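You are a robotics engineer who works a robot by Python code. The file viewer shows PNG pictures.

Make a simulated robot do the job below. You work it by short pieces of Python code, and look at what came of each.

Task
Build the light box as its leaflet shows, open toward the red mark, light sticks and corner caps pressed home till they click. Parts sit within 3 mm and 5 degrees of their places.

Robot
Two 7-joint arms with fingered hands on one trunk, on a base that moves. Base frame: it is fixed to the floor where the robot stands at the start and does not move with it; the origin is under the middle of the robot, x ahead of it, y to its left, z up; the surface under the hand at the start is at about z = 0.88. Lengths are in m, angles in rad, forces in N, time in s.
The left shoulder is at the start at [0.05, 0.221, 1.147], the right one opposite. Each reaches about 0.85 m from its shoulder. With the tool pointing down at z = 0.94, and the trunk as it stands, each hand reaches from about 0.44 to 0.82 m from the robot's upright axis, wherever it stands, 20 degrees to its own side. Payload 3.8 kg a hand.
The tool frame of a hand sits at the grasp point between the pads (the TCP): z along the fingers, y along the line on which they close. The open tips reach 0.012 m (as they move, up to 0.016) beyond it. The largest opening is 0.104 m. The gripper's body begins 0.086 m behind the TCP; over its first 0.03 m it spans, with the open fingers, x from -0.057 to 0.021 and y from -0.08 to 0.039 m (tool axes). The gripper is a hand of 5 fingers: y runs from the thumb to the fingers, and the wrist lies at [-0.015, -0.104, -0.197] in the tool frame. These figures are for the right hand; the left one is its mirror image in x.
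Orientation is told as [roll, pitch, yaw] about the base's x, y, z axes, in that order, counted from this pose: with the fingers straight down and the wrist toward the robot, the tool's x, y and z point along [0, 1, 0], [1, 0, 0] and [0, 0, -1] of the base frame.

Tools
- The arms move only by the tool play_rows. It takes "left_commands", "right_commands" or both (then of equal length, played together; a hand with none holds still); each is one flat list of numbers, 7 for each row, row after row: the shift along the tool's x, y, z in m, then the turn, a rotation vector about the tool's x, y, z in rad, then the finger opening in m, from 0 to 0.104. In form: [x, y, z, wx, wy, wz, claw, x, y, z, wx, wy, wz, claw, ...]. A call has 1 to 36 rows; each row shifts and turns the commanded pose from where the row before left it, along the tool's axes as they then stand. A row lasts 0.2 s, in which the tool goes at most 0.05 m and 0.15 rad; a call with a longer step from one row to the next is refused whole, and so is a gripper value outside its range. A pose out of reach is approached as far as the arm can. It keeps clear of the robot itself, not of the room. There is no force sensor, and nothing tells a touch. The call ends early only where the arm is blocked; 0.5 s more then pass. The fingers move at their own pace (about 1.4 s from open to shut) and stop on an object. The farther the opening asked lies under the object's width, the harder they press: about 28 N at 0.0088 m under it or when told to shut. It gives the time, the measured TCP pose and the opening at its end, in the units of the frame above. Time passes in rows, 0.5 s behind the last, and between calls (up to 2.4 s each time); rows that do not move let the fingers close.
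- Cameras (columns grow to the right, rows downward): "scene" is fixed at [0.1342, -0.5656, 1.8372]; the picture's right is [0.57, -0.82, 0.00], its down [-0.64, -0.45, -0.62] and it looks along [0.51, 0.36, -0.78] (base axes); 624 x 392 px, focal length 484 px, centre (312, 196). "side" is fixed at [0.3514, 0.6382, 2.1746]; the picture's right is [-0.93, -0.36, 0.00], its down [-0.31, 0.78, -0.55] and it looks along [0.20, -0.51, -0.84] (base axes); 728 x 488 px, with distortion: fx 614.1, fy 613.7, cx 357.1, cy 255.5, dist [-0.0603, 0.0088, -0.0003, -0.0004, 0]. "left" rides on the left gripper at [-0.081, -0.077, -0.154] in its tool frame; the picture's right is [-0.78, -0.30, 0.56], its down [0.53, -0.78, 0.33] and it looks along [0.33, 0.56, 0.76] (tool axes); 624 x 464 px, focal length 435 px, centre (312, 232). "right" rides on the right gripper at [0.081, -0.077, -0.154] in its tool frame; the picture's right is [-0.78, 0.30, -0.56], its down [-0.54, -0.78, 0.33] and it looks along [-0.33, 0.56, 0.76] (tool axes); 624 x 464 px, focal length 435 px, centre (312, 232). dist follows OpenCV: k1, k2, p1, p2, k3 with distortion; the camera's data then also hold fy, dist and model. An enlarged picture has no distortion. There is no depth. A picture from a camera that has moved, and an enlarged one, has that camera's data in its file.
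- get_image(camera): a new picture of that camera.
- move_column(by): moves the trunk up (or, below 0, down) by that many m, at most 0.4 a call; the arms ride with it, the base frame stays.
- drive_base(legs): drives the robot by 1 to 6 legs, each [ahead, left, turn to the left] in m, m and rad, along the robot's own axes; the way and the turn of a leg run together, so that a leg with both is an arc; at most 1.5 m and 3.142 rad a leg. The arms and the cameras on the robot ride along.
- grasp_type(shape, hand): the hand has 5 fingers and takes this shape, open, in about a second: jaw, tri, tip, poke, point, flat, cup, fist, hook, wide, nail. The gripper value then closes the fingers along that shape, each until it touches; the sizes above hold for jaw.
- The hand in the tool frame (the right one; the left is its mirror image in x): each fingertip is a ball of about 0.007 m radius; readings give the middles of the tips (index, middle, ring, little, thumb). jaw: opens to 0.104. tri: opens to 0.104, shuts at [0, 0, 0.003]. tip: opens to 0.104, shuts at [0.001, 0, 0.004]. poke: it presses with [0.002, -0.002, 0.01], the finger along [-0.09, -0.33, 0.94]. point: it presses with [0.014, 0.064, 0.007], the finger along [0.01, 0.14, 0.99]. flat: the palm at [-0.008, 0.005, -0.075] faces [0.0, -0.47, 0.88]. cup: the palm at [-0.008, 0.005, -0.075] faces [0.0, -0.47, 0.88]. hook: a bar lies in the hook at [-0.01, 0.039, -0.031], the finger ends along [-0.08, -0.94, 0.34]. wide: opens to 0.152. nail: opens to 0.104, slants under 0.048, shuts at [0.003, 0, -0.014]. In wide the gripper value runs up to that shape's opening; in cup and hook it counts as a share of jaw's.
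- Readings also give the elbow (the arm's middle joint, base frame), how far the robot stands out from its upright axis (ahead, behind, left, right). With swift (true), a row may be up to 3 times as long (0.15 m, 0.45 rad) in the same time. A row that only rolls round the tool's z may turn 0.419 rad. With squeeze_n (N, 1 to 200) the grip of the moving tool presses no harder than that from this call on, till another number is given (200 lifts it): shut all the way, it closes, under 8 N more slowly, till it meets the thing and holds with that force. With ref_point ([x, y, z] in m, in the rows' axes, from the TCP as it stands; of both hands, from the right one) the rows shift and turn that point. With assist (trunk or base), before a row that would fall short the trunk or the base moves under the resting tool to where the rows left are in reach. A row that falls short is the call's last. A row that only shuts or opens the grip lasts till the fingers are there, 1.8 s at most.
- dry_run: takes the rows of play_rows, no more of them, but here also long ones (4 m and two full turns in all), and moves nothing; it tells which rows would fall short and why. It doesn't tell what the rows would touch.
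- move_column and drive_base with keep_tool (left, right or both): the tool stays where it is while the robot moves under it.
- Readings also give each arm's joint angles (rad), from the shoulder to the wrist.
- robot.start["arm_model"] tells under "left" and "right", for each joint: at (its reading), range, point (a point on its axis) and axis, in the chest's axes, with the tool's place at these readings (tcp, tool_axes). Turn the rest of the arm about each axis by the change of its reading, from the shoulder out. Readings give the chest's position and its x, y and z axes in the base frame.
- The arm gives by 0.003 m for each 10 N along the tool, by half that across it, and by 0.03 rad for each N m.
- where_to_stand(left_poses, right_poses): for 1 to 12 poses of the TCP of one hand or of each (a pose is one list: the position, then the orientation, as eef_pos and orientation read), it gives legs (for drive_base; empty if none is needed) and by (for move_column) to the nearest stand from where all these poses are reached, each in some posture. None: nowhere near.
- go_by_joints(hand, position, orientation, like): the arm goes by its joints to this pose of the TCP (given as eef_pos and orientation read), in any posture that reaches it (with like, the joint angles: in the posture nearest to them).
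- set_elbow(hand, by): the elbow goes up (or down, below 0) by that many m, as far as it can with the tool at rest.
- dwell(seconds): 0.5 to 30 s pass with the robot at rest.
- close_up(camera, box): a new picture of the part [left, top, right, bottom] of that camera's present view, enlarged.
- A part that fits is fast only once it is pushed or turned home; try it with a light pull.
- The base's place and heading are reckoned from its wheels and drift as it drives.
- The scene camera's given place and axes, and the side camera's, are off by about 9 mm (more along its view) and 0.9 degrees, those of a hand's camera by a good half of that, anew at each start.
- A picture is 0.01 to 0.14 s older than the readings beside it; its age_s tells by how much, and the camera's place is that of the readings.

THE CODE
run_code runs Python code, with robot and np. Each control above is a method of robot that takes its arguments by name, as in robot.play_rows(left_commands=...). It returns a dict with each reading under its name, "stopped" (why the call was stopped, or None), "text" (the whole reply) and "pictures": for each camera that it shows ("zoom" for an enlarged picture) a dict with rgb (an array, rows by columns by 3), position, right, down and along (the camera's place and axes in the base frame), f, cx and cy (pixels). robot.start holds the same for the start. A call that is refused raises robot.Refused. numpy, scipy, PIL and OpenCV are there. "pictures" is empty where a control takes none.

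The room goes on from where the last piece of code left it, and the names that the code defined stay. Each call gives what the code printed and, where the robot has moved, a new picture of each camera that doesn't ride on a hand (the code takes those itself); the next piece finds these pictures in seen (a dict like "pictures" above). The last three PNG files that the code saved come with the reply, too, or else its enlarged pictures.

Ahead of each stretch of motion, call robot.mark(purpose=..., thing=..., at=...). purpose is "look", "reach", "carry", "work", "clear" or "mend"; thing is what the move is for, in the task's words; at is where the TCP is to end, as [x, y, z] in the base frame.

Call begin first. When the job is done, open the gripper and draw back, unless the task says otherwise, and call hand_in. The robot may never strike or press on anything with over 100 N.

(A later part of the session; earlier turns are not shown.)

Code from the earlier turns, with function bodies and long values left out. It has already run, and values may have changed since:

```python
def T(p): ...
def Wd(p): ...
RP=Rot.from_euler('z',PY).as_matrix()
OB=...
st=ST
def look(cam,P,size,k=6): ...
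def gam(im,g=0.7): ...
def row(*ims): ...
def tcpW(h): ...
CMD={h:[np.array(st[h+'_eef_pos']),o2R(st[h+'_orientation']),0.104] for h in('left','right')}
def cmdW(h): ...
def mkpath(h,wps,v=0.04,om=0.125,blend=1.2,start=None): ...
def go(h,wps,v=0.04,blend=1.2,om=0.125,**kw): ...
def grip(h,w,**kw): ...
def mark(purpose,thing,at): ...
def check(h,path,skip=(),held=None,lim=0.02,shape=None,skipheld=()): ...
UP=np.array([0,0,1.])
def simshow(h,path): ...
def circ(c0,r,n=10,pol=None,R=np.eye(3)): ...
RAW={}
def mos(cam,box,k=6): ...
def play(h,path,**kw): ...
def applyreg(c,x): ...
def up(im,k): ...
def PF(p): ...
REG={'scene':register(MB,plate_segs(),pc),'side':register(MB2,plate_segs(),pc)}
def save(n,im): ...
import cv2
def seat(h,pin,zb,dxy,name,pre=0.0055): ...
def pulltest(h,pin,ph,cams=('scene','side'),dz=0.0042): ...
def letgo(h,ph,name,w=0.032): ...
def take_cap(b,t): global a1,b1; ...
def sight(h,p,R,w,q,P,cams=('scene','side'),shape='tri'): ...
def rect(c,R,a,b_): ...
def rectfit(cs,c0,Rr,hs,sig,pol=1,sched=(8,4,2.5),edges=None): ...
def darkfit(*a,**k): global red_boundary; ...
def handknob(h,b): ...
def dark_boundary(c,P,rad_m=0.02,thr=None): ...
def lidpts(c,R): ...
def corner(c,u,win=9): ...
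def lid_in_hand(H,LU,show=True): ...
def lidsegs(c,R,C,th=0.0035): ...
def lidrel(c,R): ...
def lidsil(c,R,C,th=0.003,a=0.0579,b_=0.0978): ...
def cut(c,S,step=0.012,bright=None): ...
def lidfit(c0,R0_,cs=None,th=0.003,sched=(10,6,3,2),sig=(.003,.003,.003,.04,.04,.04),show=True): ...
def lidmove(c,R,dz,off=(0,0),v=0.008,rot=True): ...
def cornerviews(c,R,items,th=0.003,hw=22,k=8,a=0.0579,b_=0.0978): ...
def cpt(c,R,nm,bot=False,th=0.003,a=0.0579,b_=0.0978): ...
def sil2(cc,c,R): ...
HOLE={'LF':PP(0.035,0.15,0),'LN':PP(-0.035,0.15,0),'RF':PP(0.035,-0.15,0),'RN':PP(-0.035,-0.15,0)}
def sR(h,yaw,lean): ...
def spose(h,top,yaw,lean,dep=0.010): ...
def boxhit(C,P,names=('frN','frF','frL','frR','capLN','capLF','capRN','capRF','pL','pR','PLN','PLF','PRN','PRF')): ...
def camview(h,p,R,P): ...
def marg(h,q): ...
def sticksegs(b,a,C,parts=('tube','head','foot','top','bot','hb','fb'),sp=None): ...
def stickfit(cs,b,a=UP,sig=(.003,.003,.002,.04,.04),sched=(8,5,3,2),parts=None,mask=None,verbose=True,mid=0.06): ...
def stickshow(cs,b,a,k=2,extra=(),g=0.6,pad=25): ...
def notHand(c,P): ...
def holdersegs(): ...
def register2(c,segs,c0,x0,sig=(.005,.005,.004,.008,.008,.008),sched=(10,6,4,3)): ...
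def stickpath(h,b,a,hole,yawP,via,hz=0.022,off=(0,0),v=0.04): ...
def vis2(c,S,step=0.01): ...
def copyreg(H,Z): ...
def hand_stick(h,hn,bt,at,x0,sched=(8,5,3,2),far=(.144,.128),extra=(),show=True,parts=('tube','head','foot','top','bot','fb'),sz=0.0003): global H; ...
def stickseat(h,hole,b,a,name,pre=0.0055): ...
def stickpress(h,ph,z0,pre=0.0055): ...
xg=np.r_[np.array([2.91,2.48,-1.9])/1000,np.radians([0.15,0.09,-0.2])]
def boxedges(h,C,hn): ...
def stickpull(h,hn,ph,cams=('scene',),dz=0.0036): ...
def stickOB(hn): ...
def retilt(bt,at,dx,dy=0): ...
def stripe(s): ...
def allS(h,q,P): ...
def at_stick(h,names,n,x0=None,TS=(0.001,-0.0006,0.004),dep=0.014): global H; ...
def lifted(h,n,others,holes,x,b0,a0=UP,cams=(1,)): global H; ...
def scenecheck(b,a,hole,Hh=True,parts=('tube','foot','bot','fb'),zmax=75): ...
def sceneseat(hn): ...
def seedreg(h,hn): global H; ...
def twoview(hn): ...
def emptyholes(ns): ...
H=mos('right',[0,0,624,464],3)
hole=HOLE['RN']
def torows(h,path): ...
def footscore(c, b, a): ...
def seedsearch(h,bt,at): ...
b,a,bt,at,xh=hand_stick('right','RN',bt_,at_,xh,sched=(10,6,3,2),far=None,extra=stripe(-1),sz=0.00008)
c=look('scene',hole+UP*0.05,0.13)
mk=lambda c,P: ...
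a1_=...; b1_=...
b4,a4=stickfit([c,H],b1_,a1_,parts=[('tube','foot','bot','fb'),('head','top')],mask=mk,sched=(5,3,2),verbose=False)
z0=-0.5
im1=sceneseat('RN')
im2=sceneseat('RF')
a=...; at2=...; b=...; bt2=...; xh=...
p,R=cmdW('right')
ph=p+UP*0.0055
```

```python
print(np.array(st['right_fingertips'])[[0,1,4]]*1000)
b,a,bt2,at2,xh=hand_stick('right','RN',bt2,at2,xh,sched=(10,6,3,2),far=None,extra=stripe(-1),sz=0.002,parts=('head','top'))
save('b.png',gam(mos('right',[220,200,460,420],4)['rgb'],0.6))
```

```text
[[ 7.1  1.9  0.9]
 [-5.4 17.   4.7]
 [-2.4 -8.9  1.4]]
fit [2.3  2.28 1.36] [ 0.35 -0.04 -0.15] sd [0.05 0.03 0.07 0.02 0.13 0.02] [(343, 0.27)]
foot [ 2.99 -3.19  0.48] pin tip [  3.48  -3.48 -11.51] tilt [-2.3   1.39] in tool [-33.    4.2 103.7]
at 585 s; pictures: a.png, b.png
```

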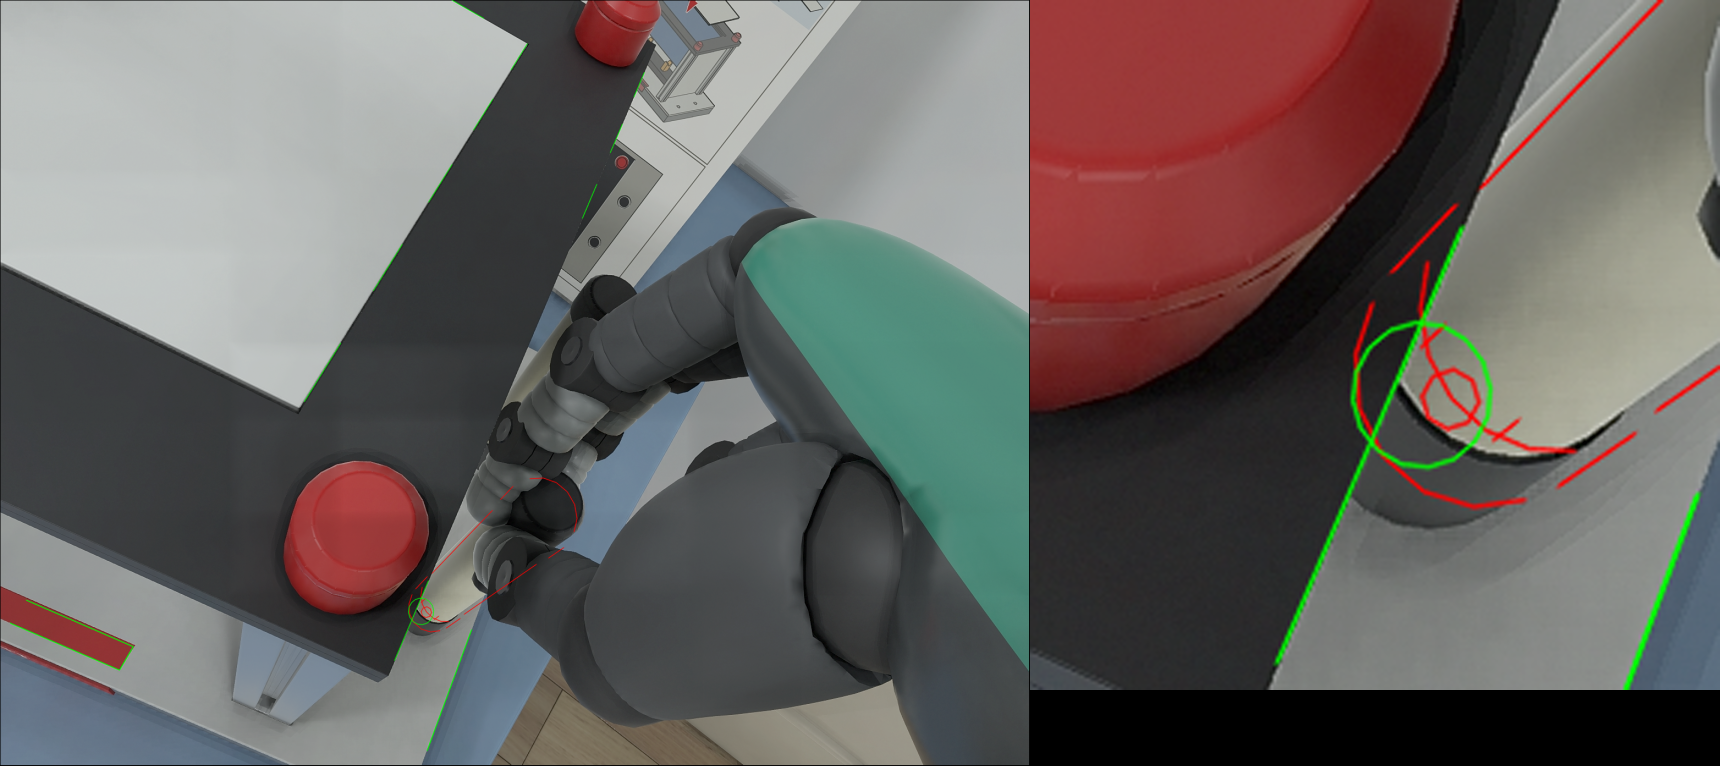

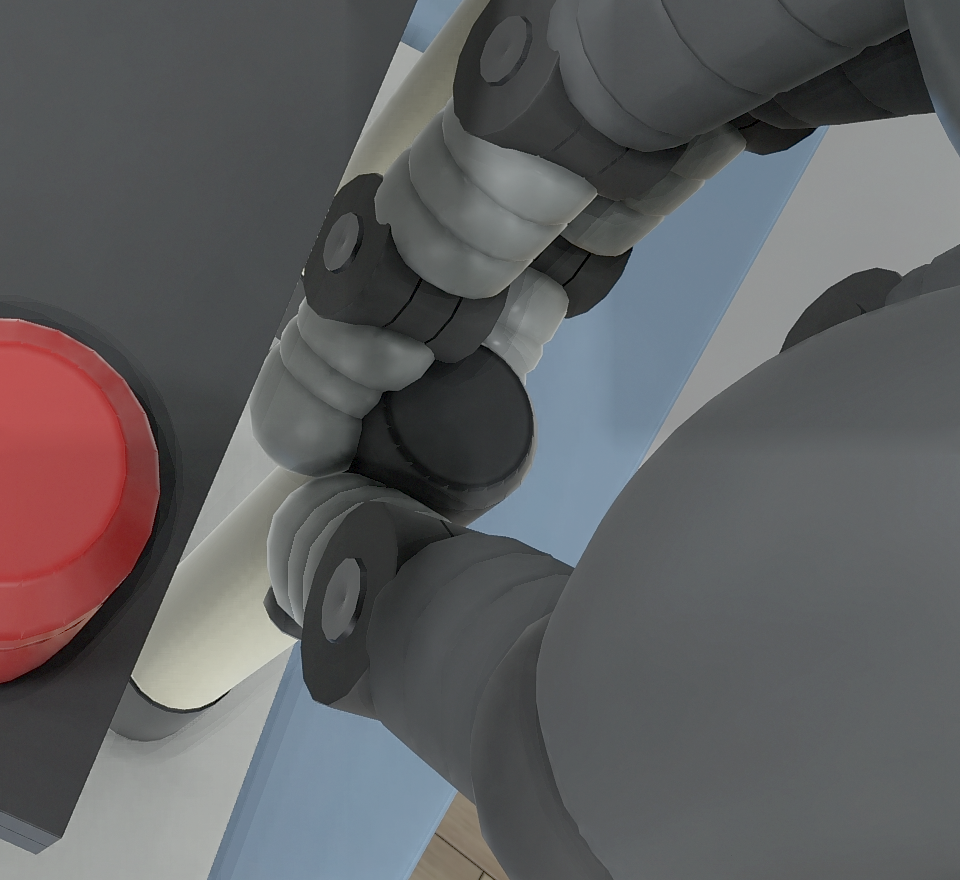

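```python
mark('work','fourth light stick',ph-UP*0.004)
go('right',[(ph-UP*0.004-RP[:,0]*0.001,None,None,0.003)],blend=0.5); print('load mm',round(RAW['right'][0][2]-z0,1))
print(np.array(st['right_fingertips'])[[0,1,4]]*1000)
save('b.png',sceneseat('RN'))
save('a.png',gam(mos('right',[220,200,460,420],4)['rgb'],0.6))
```

```text
t 586.8 cmdT [ 0.7046 -0.3596  1.0127] meas-cmd [3.7 0.2 3. ] [ 0.05 -0.22  0.13] w 0.0114 q [ 1.31  0.64 -1.35  1.26  1.65 -0.9  -0.08] elbowT [ 0.31 -0.51  1.22]
load mm 3.5
[[  7.3   6.4   2.4]
 [ -6.6  13.9   2.2]
 [  2.3 -11.3   2.5]]
RN foot [ 0.   -0.   -0.58] tilt [ 0.99 -0.89]
at 587 s; pictures: scene, side, b.png, a.png
```

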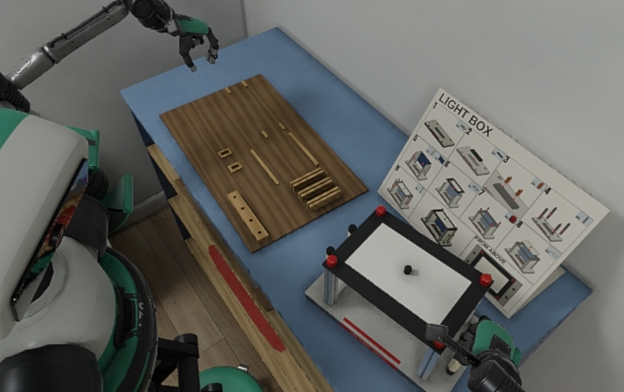

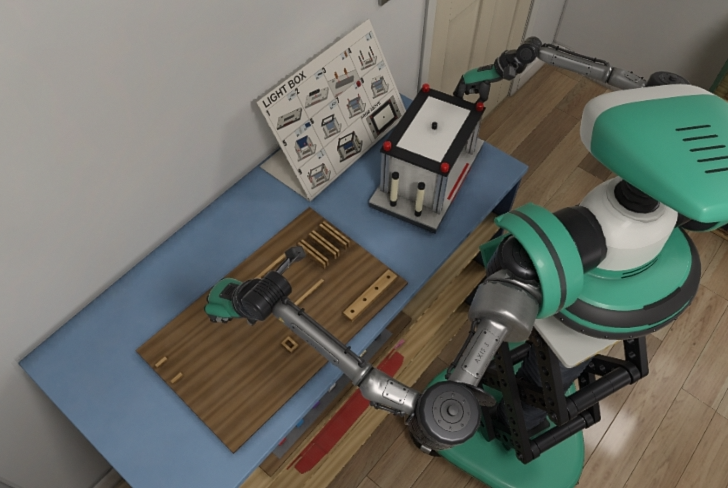

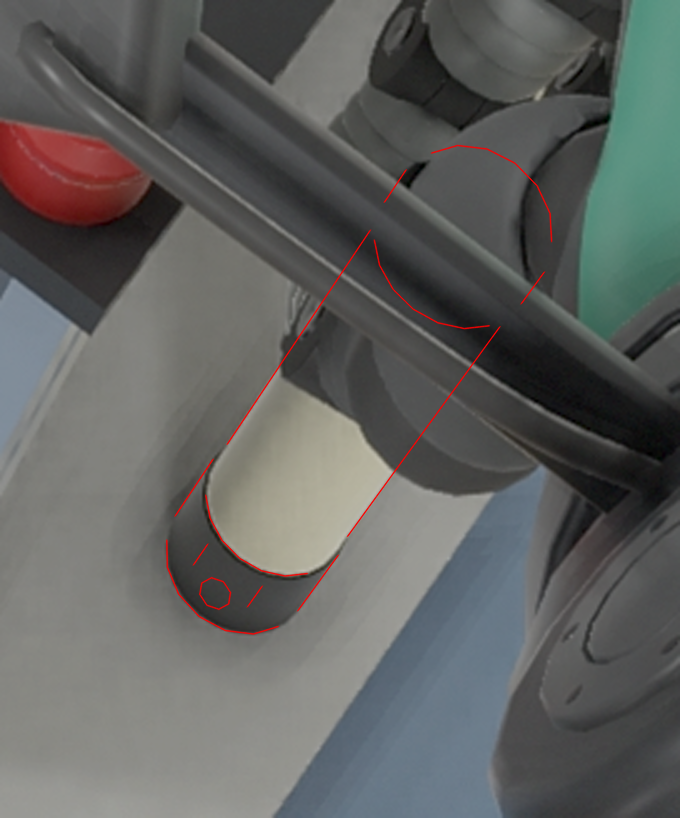

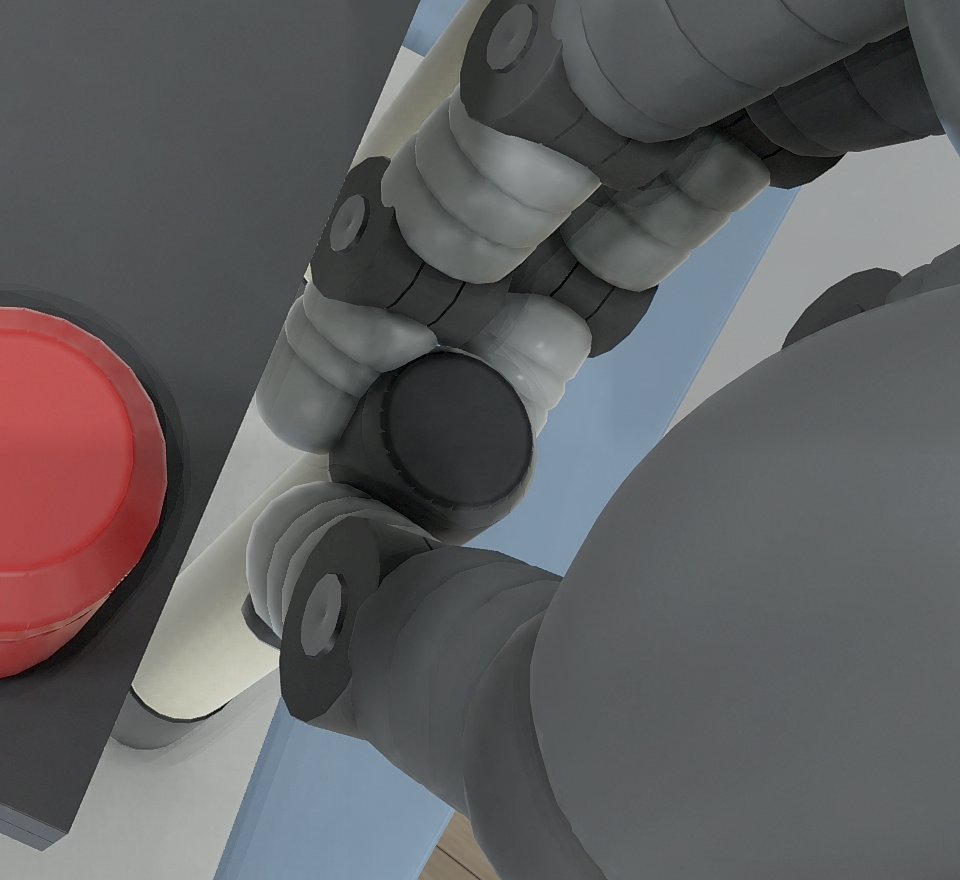

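```python
p,R=cmdW('right'); stickOB('RN')
pa=p+UP*0.0025+RP[:,1]*0.0008
pb=pa+UP*0.030-RP[:,1]*0.005
pcx=pb+UP*0.05-RP[:,1]*0.03
pe=Wd([0.60,-0.49,1.15])
pth=mkpath('right',[(pb,R,0.032,0.015),(pcx,R,0.032,0.03),(pe,R,0.032,0.04)],start=(pa,R,0.032),blend=1.0)
off=tcpW('right')[0]-p; off[2]=0
check('right',[(a_+off,b_,c_) for a_,b_,c_ in pth],lim=0.02)
rows,_=torows('right',[(pa,R,0.032)]+pth)
d=robot.dry_run(right_commands=rows); print(d['text'][:600])
print([k for k in OB])
```

```text
10 rows; near: {'stRN': (5.6, 1), 'frR': (9.0, 0), 'PRN': (13.6, 0), 'pR': (14.0, 0), 'frN': (15.6, 1)}
every row is in reach
right fingertips at the last pose, as now bent (base frame): [[0.395, -0.66, 1.149], [0.403, -0.674, 1.144], [0.383, -0.709, 1.206], [0.38, -0.722, 1.207], [0.378, -0.665, 1.147]]
['table', 'tray', 'wall', 'holder', 'plate', 'railN', 'railF', 'h1', 'h2', 'rack', 'cabinet', 'leaflet', 'stage', 'crR', 'crL', 'PRN', 'PRF', 'PLF', 'PLN', 'pB', 'pR', 'pL', 'frN', 'frF', 'frL', 'frR', 'capRF', 'capRN', 'capLF', 'capLN', 'lid', 'knob', 'stLF', 'stLN', 'stRF', 'stRN']
at 587 s; pictures: scene, side
```

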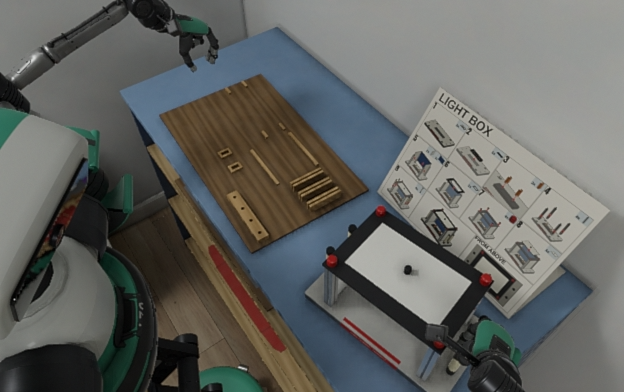

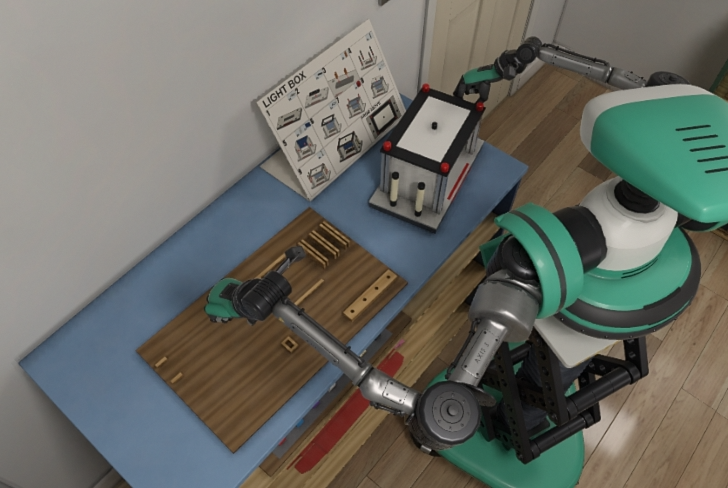

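```python
mark('clear','fourth light stick',pe)
w=CMD['right'][2]
play('right',[(pa,R,w),(pa,R,0.032)])
print(np.array(st['right_fingertips'])[[0,1,4]]*1000)
if st['right_grip_width']>0.028:
    play('right',pth)
save('a.png',row(sceneseat('RN'),sceneseat('RF')))
save('b.png',row(twoview('LF'),twoview('LN')))
```

```text
t 588.5 cmdT [ 0.7044 -0.3589  1.0152] meas-cmd [ 3.   1.2 -2. ] [0.15 0.14 0.23] w 0.0329 q [ 1.31  0.64 -1.35  1.27  1.64 -0.9  -0.07] elbowT [ 0.3  -0.51  1.21]
[[  9.4  21.9   4.4]
 [ -9.5  23.2   4.5]
 [  0.  -23.8   1.2]]
t 591.0 cmdT [ 0.6  -0.49  1.15] meas-cmd [ 2.4 -0.3 -1.3] [0.15 0.06 0.2 ] w 0.0328 q [ 1.43  1.05 -1.17  1.46  1.85 -1.23 -0.21] elbowT [ 0.21 -0.57  1.26]
RN foot [-0.   -0.01 -0.81] tilt [ 0.45 -0.46]
RF foot [-0.    0.01 -1.07] tilt [0.25 0.07]
LF foot [ 0.02 -0.24  1.1 ] tilt [-0.52  0.08]
LN foot [ 0.15 -0.1  -0.17] tilt [-0.26  0.18]
at 591 s; pictures: scene, side, a.png, b.png
```

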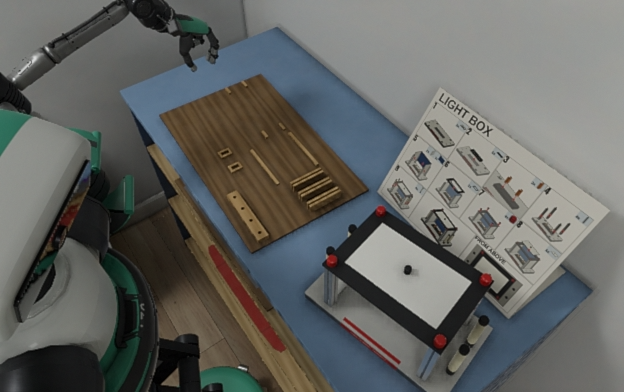

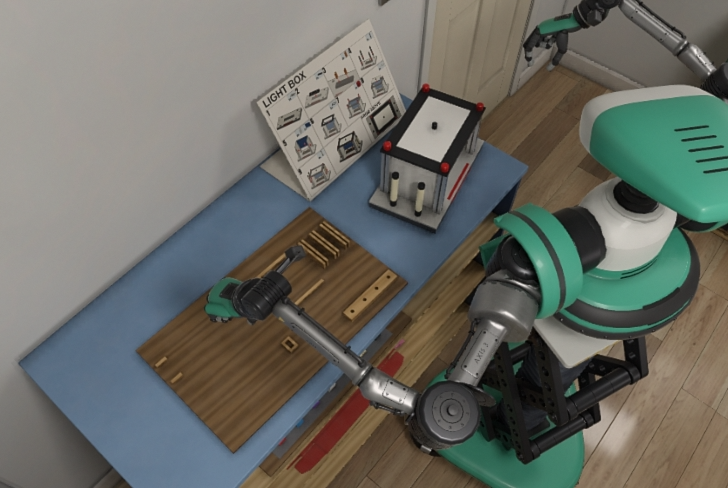

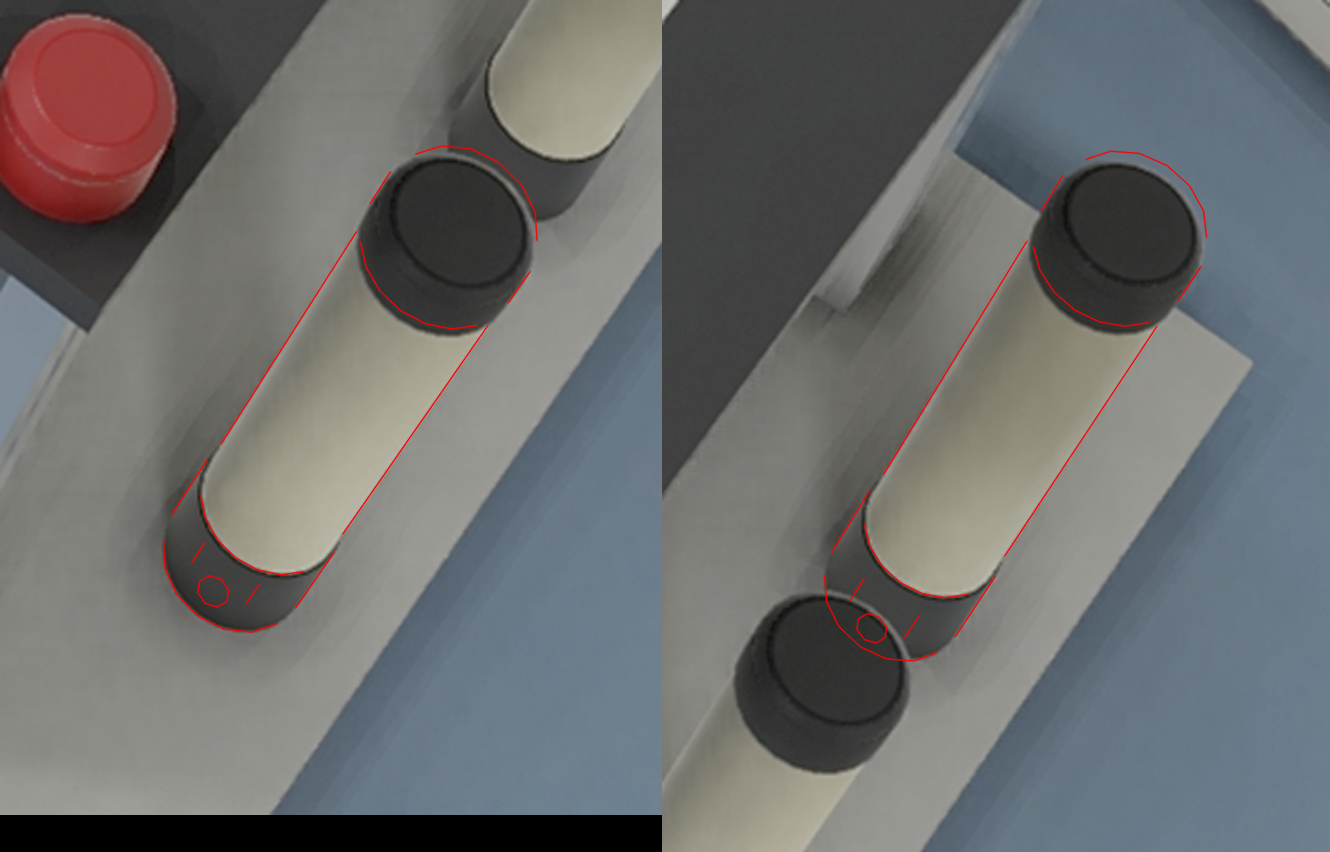

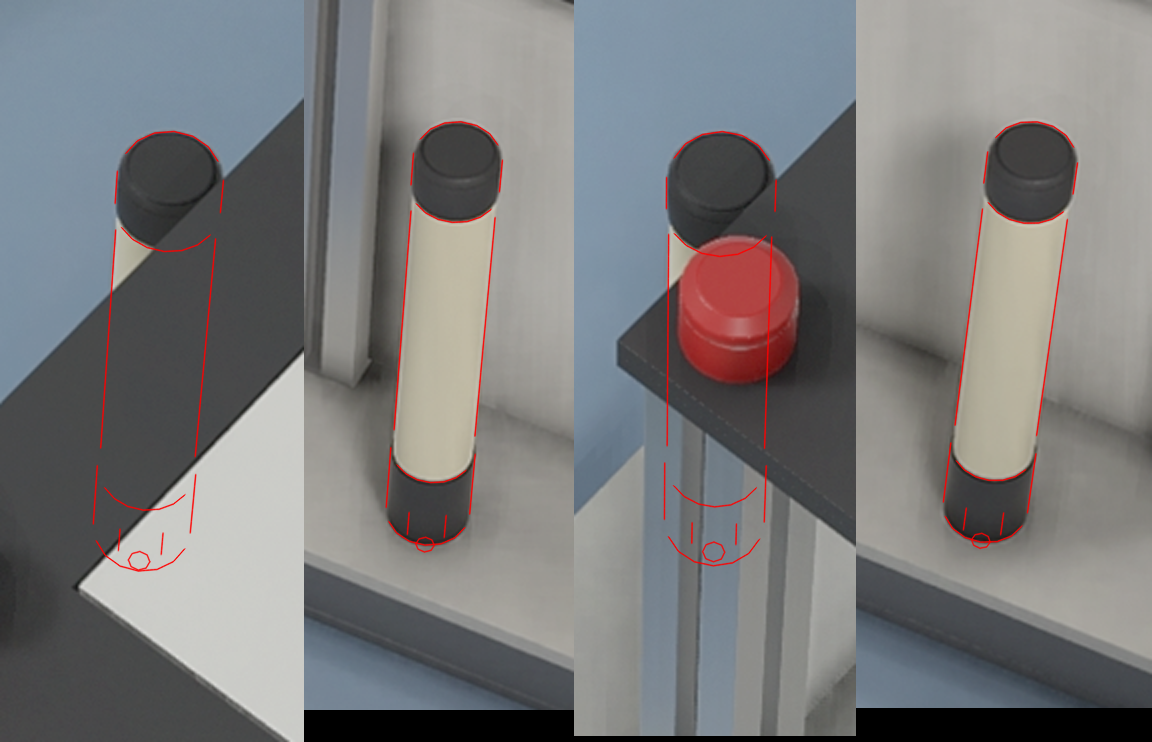

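```python
ims=[]
for hn in ('LF','LN'):
    c=look('side',HOLE[hn]+UP*0.008,0.05); ims.append(cv2.resize(gam(c['rgb'],0.7),None,fx=5,fy=5,interpolation=cv2.INTER_CUBIC))
save('a.png',row(*ims))
pS,RS=spose('left',HOLE['LF']+UP*0.121,6,20,0.014)
print(T(pS),T(cmdW('left')[0]),CMD['left'][2],st['left_shape'])
```

```text
[ 0.6985 -0.0525  1.0189] [0.64 0.48 1.13] 0.032 tri
at 591 s; pictures: a.png
```

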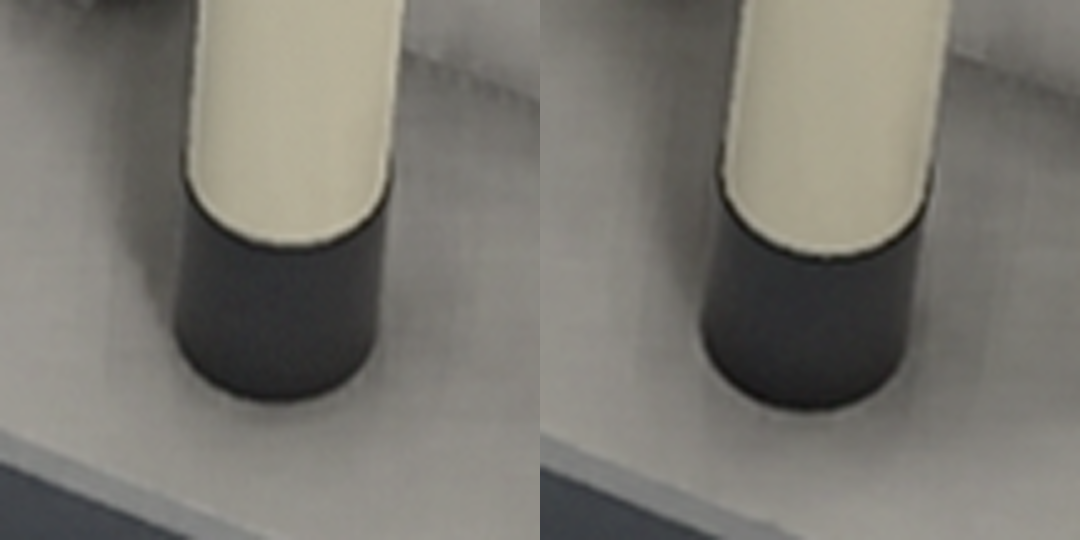

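```python
out=RP[:,1]
pH=pS+UP*0.026+out*0.004
pthL=mkpath('left',[(pS+out*0.07+UP*0.08,RS,0.034),(pH+out*0.012+UP*0.012,RS,0.034,0.03),(pH,RS,0.034,0.012)],blend=1.3)
check('left',pthL,lim=0.025)
check('left',[(pH,RS,0.034),(pS+UP*0.012,RS,0.034),(pS,RS,0.034),(pS-UP*0.003,RS,0.018)],lim=0.025)
simshow('left',pthL+[(pS,RS,0.034)])
rows,_=torows('left',pthL+[(pS,RS,0.034),(pS-UP*0.008,RS,0.034)])
print(robot.dry_run(left_commands=rows)['text'][:300]); print(xg)
```

```text
19 rows; near: {'stLF': (12.2, 18), 'frL': (12.1, 18), 'frF': (12.2, 18), 'PLF': (13.9, 18), 'capLF': (17.2, 18), 'pL': (20.4, 18)}
4 rows; near: {'frL': (10.8, 1), 'frF': (10.9, 1), 'stLF': (-1.3, 3), 'PLF': (10.2, 1), 'capLF': (16.2, 1), 'pL': (16.4, 1)}
sim: err 0.0 arm near {} end q [ 1.55  1.17 -1.76  2.18  0.71 -1.1   1.84] margins [1.22 0.33 0.8  0.13 1.39 0.86 1.16] elbow end [0.497 0.328 1.264]
every row is in reach
left fingertips at the last pose, as now bent (base frame): [[0.646, -0.303, 1.011], [0.65, -0.288, 1.005], [0.628, -0.245, 1.054], [0.63, -0.232, 1.057], [0.602, -0.284, 1.009]]
[ 0.0029  0.0025 -0.0019  0.0026  0.0016 -0.0035]
at 591 s; pictures: scene, side
```

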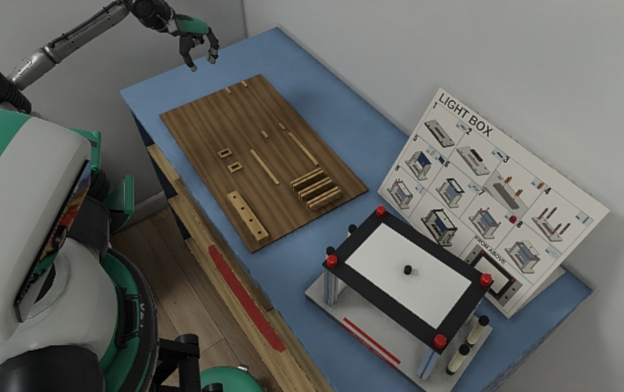

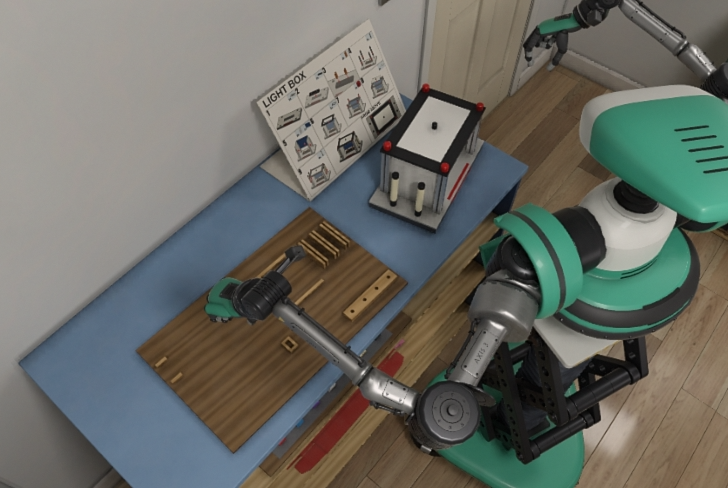

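```python
pthL=mkpath('left',[(pS+out*0.07+UP*0.08,RS,None),(pH+out*0.012+UP*0.012,RS,None,0.03),(pH,RS,None,0.012)],blend=1.3)
mark('reach','first light stick',pS)
play('left',pthL)
hole=HOLE['LF']; p,R=tcpW('left')
bw=hole+UP*0.0011+xg[:3]
btL,atL=R.T@(bw-p),R.T@UP
b,a,btL,atL,xL=hand_stick('left','LF',btL,atL,xg,sched=(16,10,6,3,2),sz=0.001)
print(xL)
```

```text
t 595.1 cmdT [ 0.6974 -0.0487  1.0449] meas-cmd [ 2.  -0.6  0.5] [-0.23 -0.28  0.41] w 0.0318 q [ 1.56  1.2  -1.7   2.21  0.76 -1.13  1.8 ] elbowT [0.46 0.34 1.27]
fit [ 2.57  1.73 -1.9 ] [ 0.17  0.11 -0.28] sd [0.09 0.04 0.16 0.02 0.03 0.03] [(513, 0.14)]
foot [-0.73 -0.04  0.16] pin tip [ -0.69  -0.05 -11.84] tilt [-0.22  0.06] in tool [ 44.8   0.3 131.2]
[ 0.0026  0.0017 -0.0019  0.003   0.002  -0.0048]
at 595 s; pictures: scene, side, a.png
```

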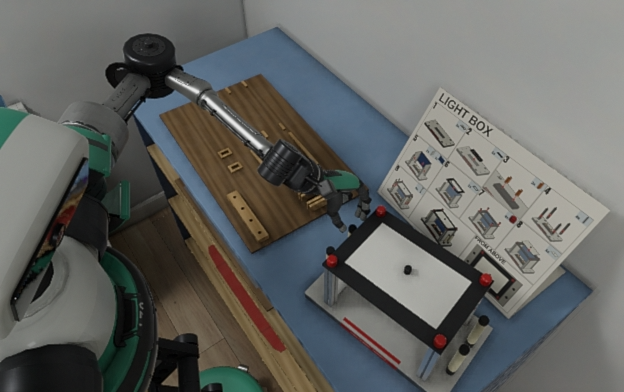

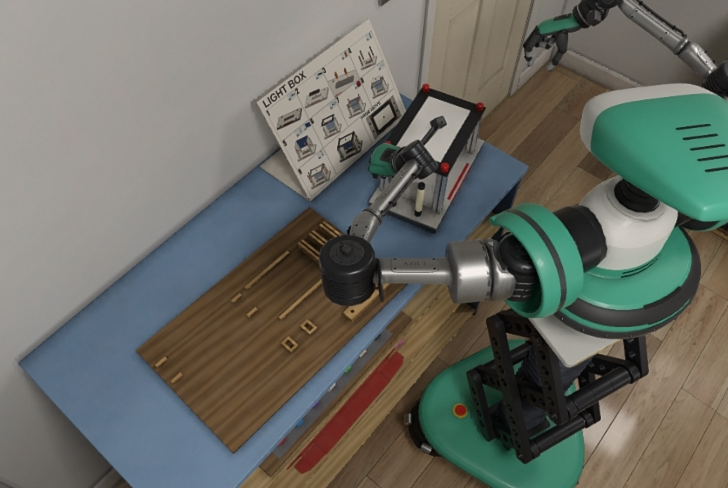

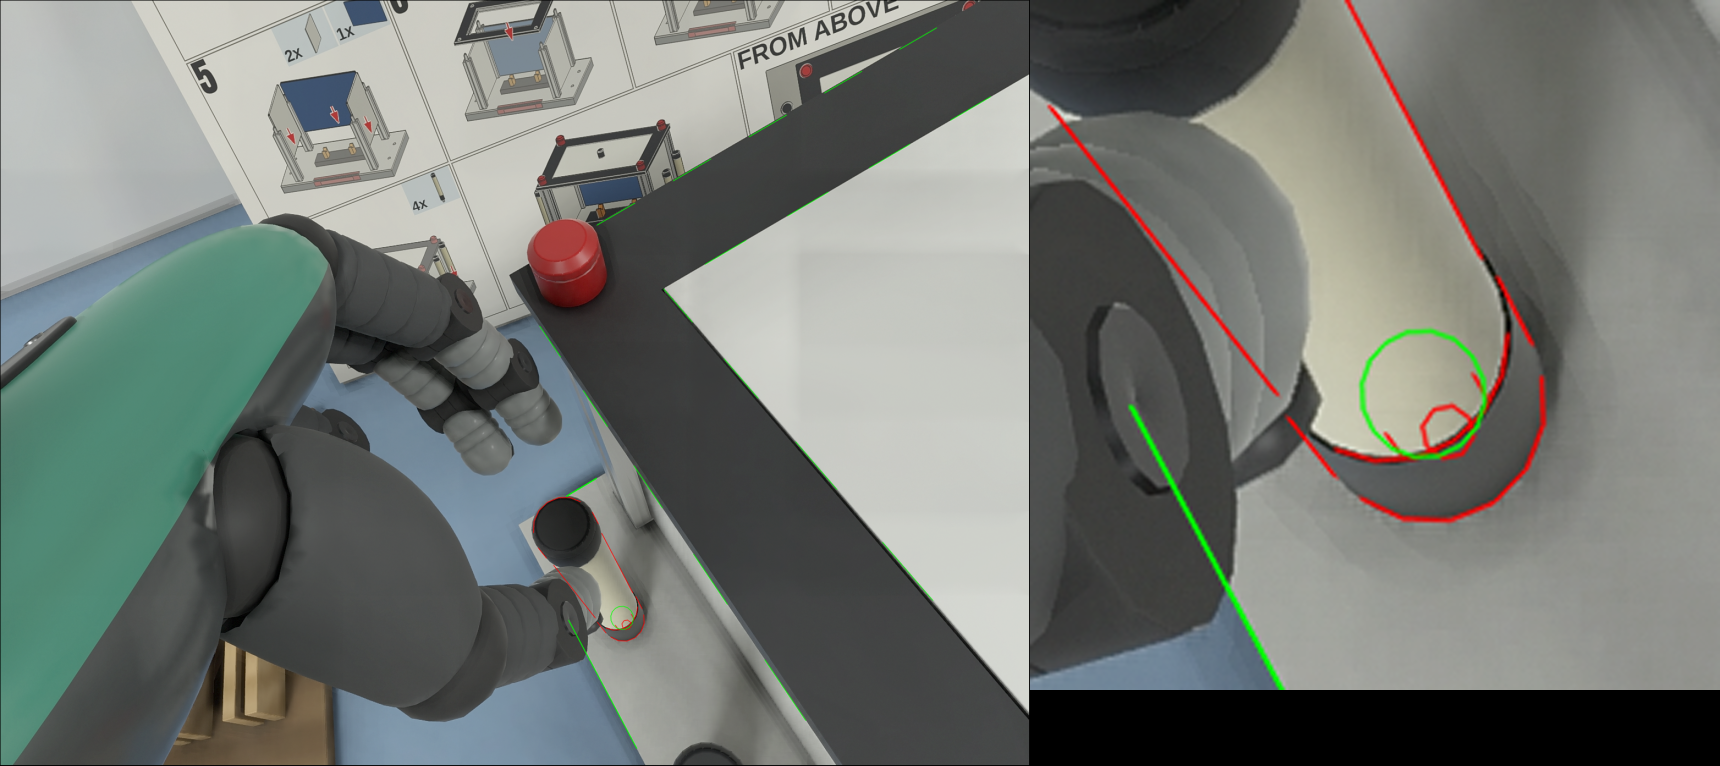

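```python
pm,Rm=tcpW('left'); p,R=cmdW('left')
d=Rm@(btL+atL*0.106-np.array([0,-0.0005,0.004])); print((RP.T@d*1000).round(1))
pG=p+d
mark('reach','first light stick',pG)
go('left',[(pG+UP*0.014,None,None,0.010),(pG,None,None,0.008)],blend=0.7)
pm,Rm=tcpW('left'); bw=hole+UP*0.0005+xL[:3]
b,a,btL,atL,xL=hand_stick('left','LF',Rm.T@(bw-pm),Rm.T@UP,xL,sched=(16,10,6,3,2),sz=0.001)
print('grip point in tool',((btL+atL*0.106)*1000).round(1)); print(np.array(st['left_fingertips'])[[0,1,4]]*1000)
```

```text
[  0.8  -2.1 -28.9]
t 596.6 cmdT [ 0.6988 -0.0504  1.016 ] meas-cmd [ 1.7 -1.7 -0.1] [-0.22 -0.29  0.4 ] w 0.0318 q [ 1.54  1.17 -1.77  2.18  0.68 -1.09  1.86] elbowT [0.47 0.33 1.27]
fit [ 2.36  3.03 -1.37] [ 0.24  0.14 -0.26] sd [0.08 0.04 0.12 0.02 0.03 0.03] [(504, 0.14)]
foot [-0.63 -0.    0.03] pin tip [ -0.64  -0.01 -11.97] tilt [0.07 0.04] in tool [ 37.9  -1.2 102.4]
grip point in tool [ 1.2 -0.3  2.9]
[[ -8.9  23.3   3.8]
 [  8.   23.7   4.5]
 [  0.4 -23.5   3.3]]
at 597 s; pictures: scene, side, a.png
```

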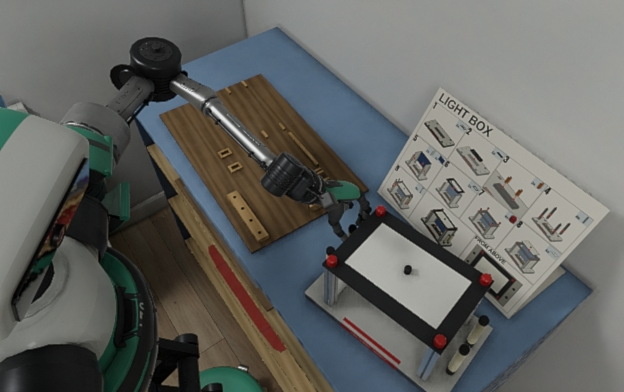

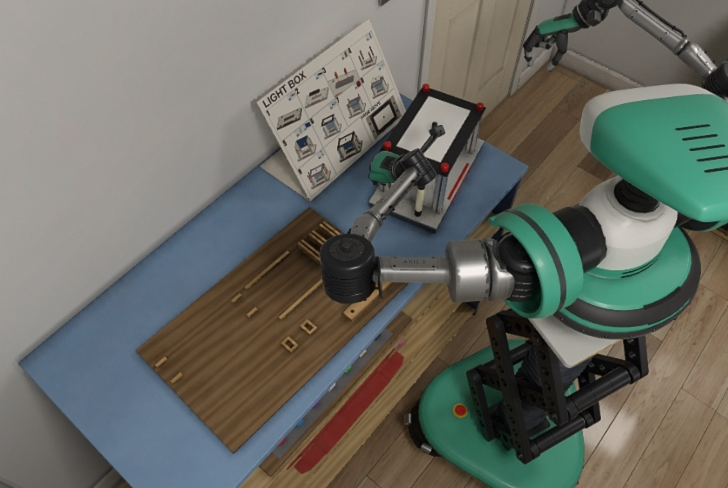

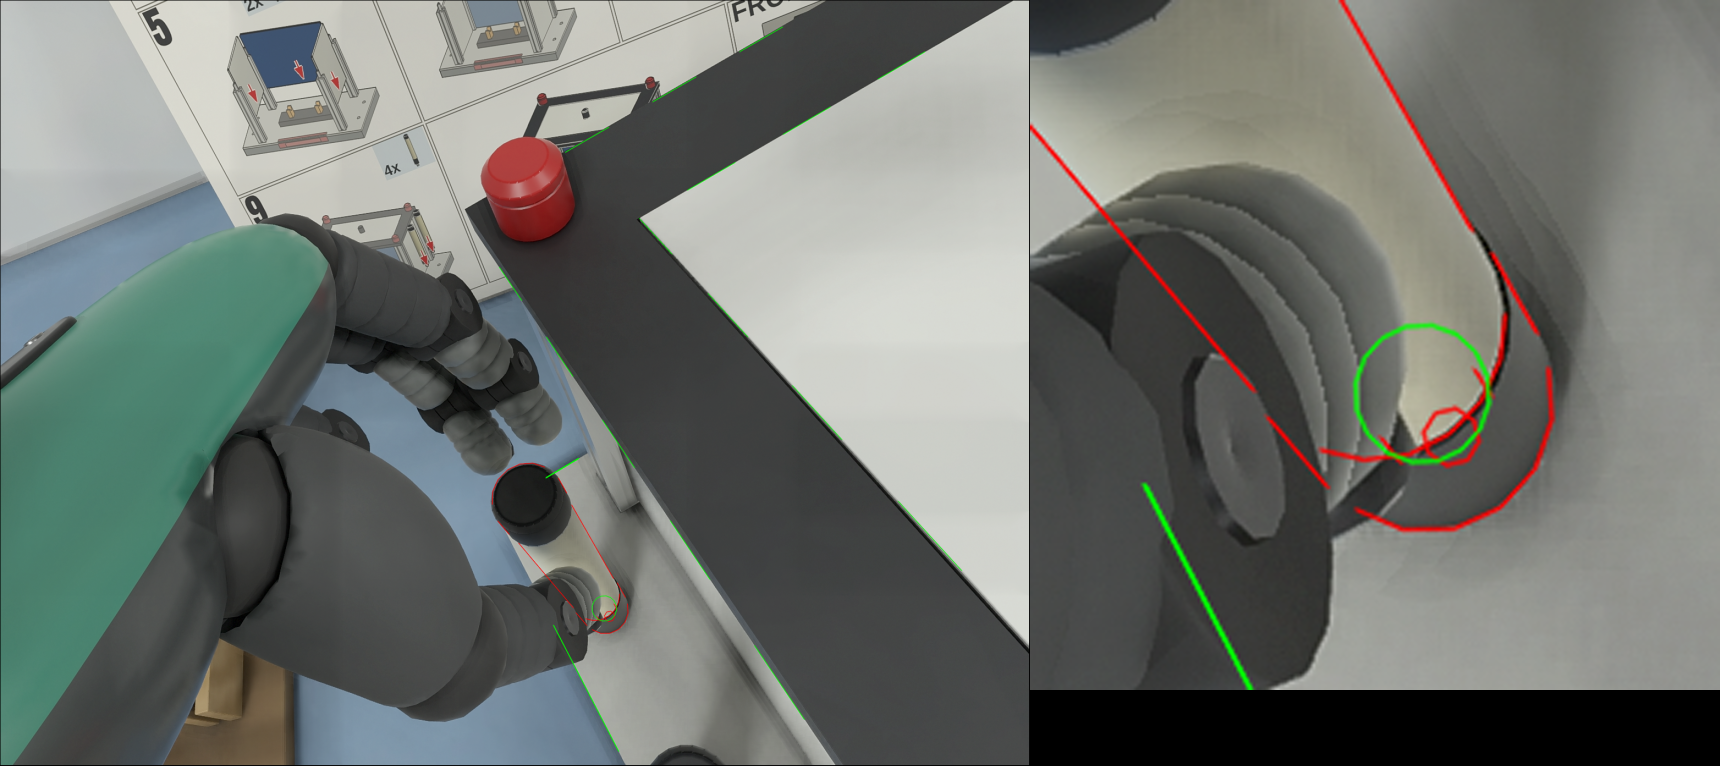

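```python
b0,a0=b.copy(),a.copy()
z0=RAW['left'][0][2]
A=look('scene',hole+UP*0.11,0.08)
mark('work','first light stick',pG-UP*0.0015)
grip('left',0.006,squeeze_n=200)
print(np.array(st['left_fingertips'])[[0,1,4]]*1000)
tp=np.array(st['left_fingertips'])
ok=0.011<st['left_grip_width']<0.019 and abs(tp[0,1]-tp[1,1])<0.007
print(ok)
if ok:
    go('left',[(pG-UP*0.0095,None,None,0.003)],blend=0.5); print('load mm',round(RAW['left'][0][2]-z0,1))
    print(np.array(st['left_fingertips'])[[0,1,4]]*1000)
b,a,btL,atL,xL=hand_stick('left','LF',btL,atL,xL,sched=(16,10,6,3,2),sz=0.002)
B=look('scene',hole+UP*0.11,0.08)
save('b.png',row(up(gam(A['rgb'],0.7),3),up(gam(B['rgb'],0.7),3)))
```

```text
t 598.4 cmdT [ 0.6988 -0.0504  1.016 ] meas-cmd [ 0.6 -1.5  1.4] [-0.26 -0.58  0.28] w 0.0113 q [ 1.53  1.17 -1.77  2.18  0.68 -1.09  1.86] elbowT [0.47 0.33 1.27]
[[ -8.8  12.    4.8]
 [ 10.8  13.4   3.5]
 [  0.9 -11.5   2.4]]
True
t 599.8 cmdT [ 0.6988 -0.0504  1.0065] meas-cmd [ 0.6 -1.5  7.9] [-0.6  -0.92  0.26] w 0.0123 q [ 1.52  1.17 -1.77  2.18  0.66 -1.08  1.87] elbowT [0.47 0.33 1.26]
load mm 8.0
[[ -8.7  11.3   4.1]
 [  9.   13.1   3.4]
 [ -1.  -12.    2. ]]
fit [ 2.49  2.14 -0.56] [ 0.36  0.51 -0.26] sd [0.11 0.03 0.13 0.02 0.04 0.03] [(365, 0.13)]
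foot [ 0.63 -0.03 -3.08] pin tip [  0.41  -0.06 -15.08] tilt [1.07 0.13] in tool [ 38.7  -1.  102.9]
at 600 s; pictures: scene, side, a.png, b.png
```

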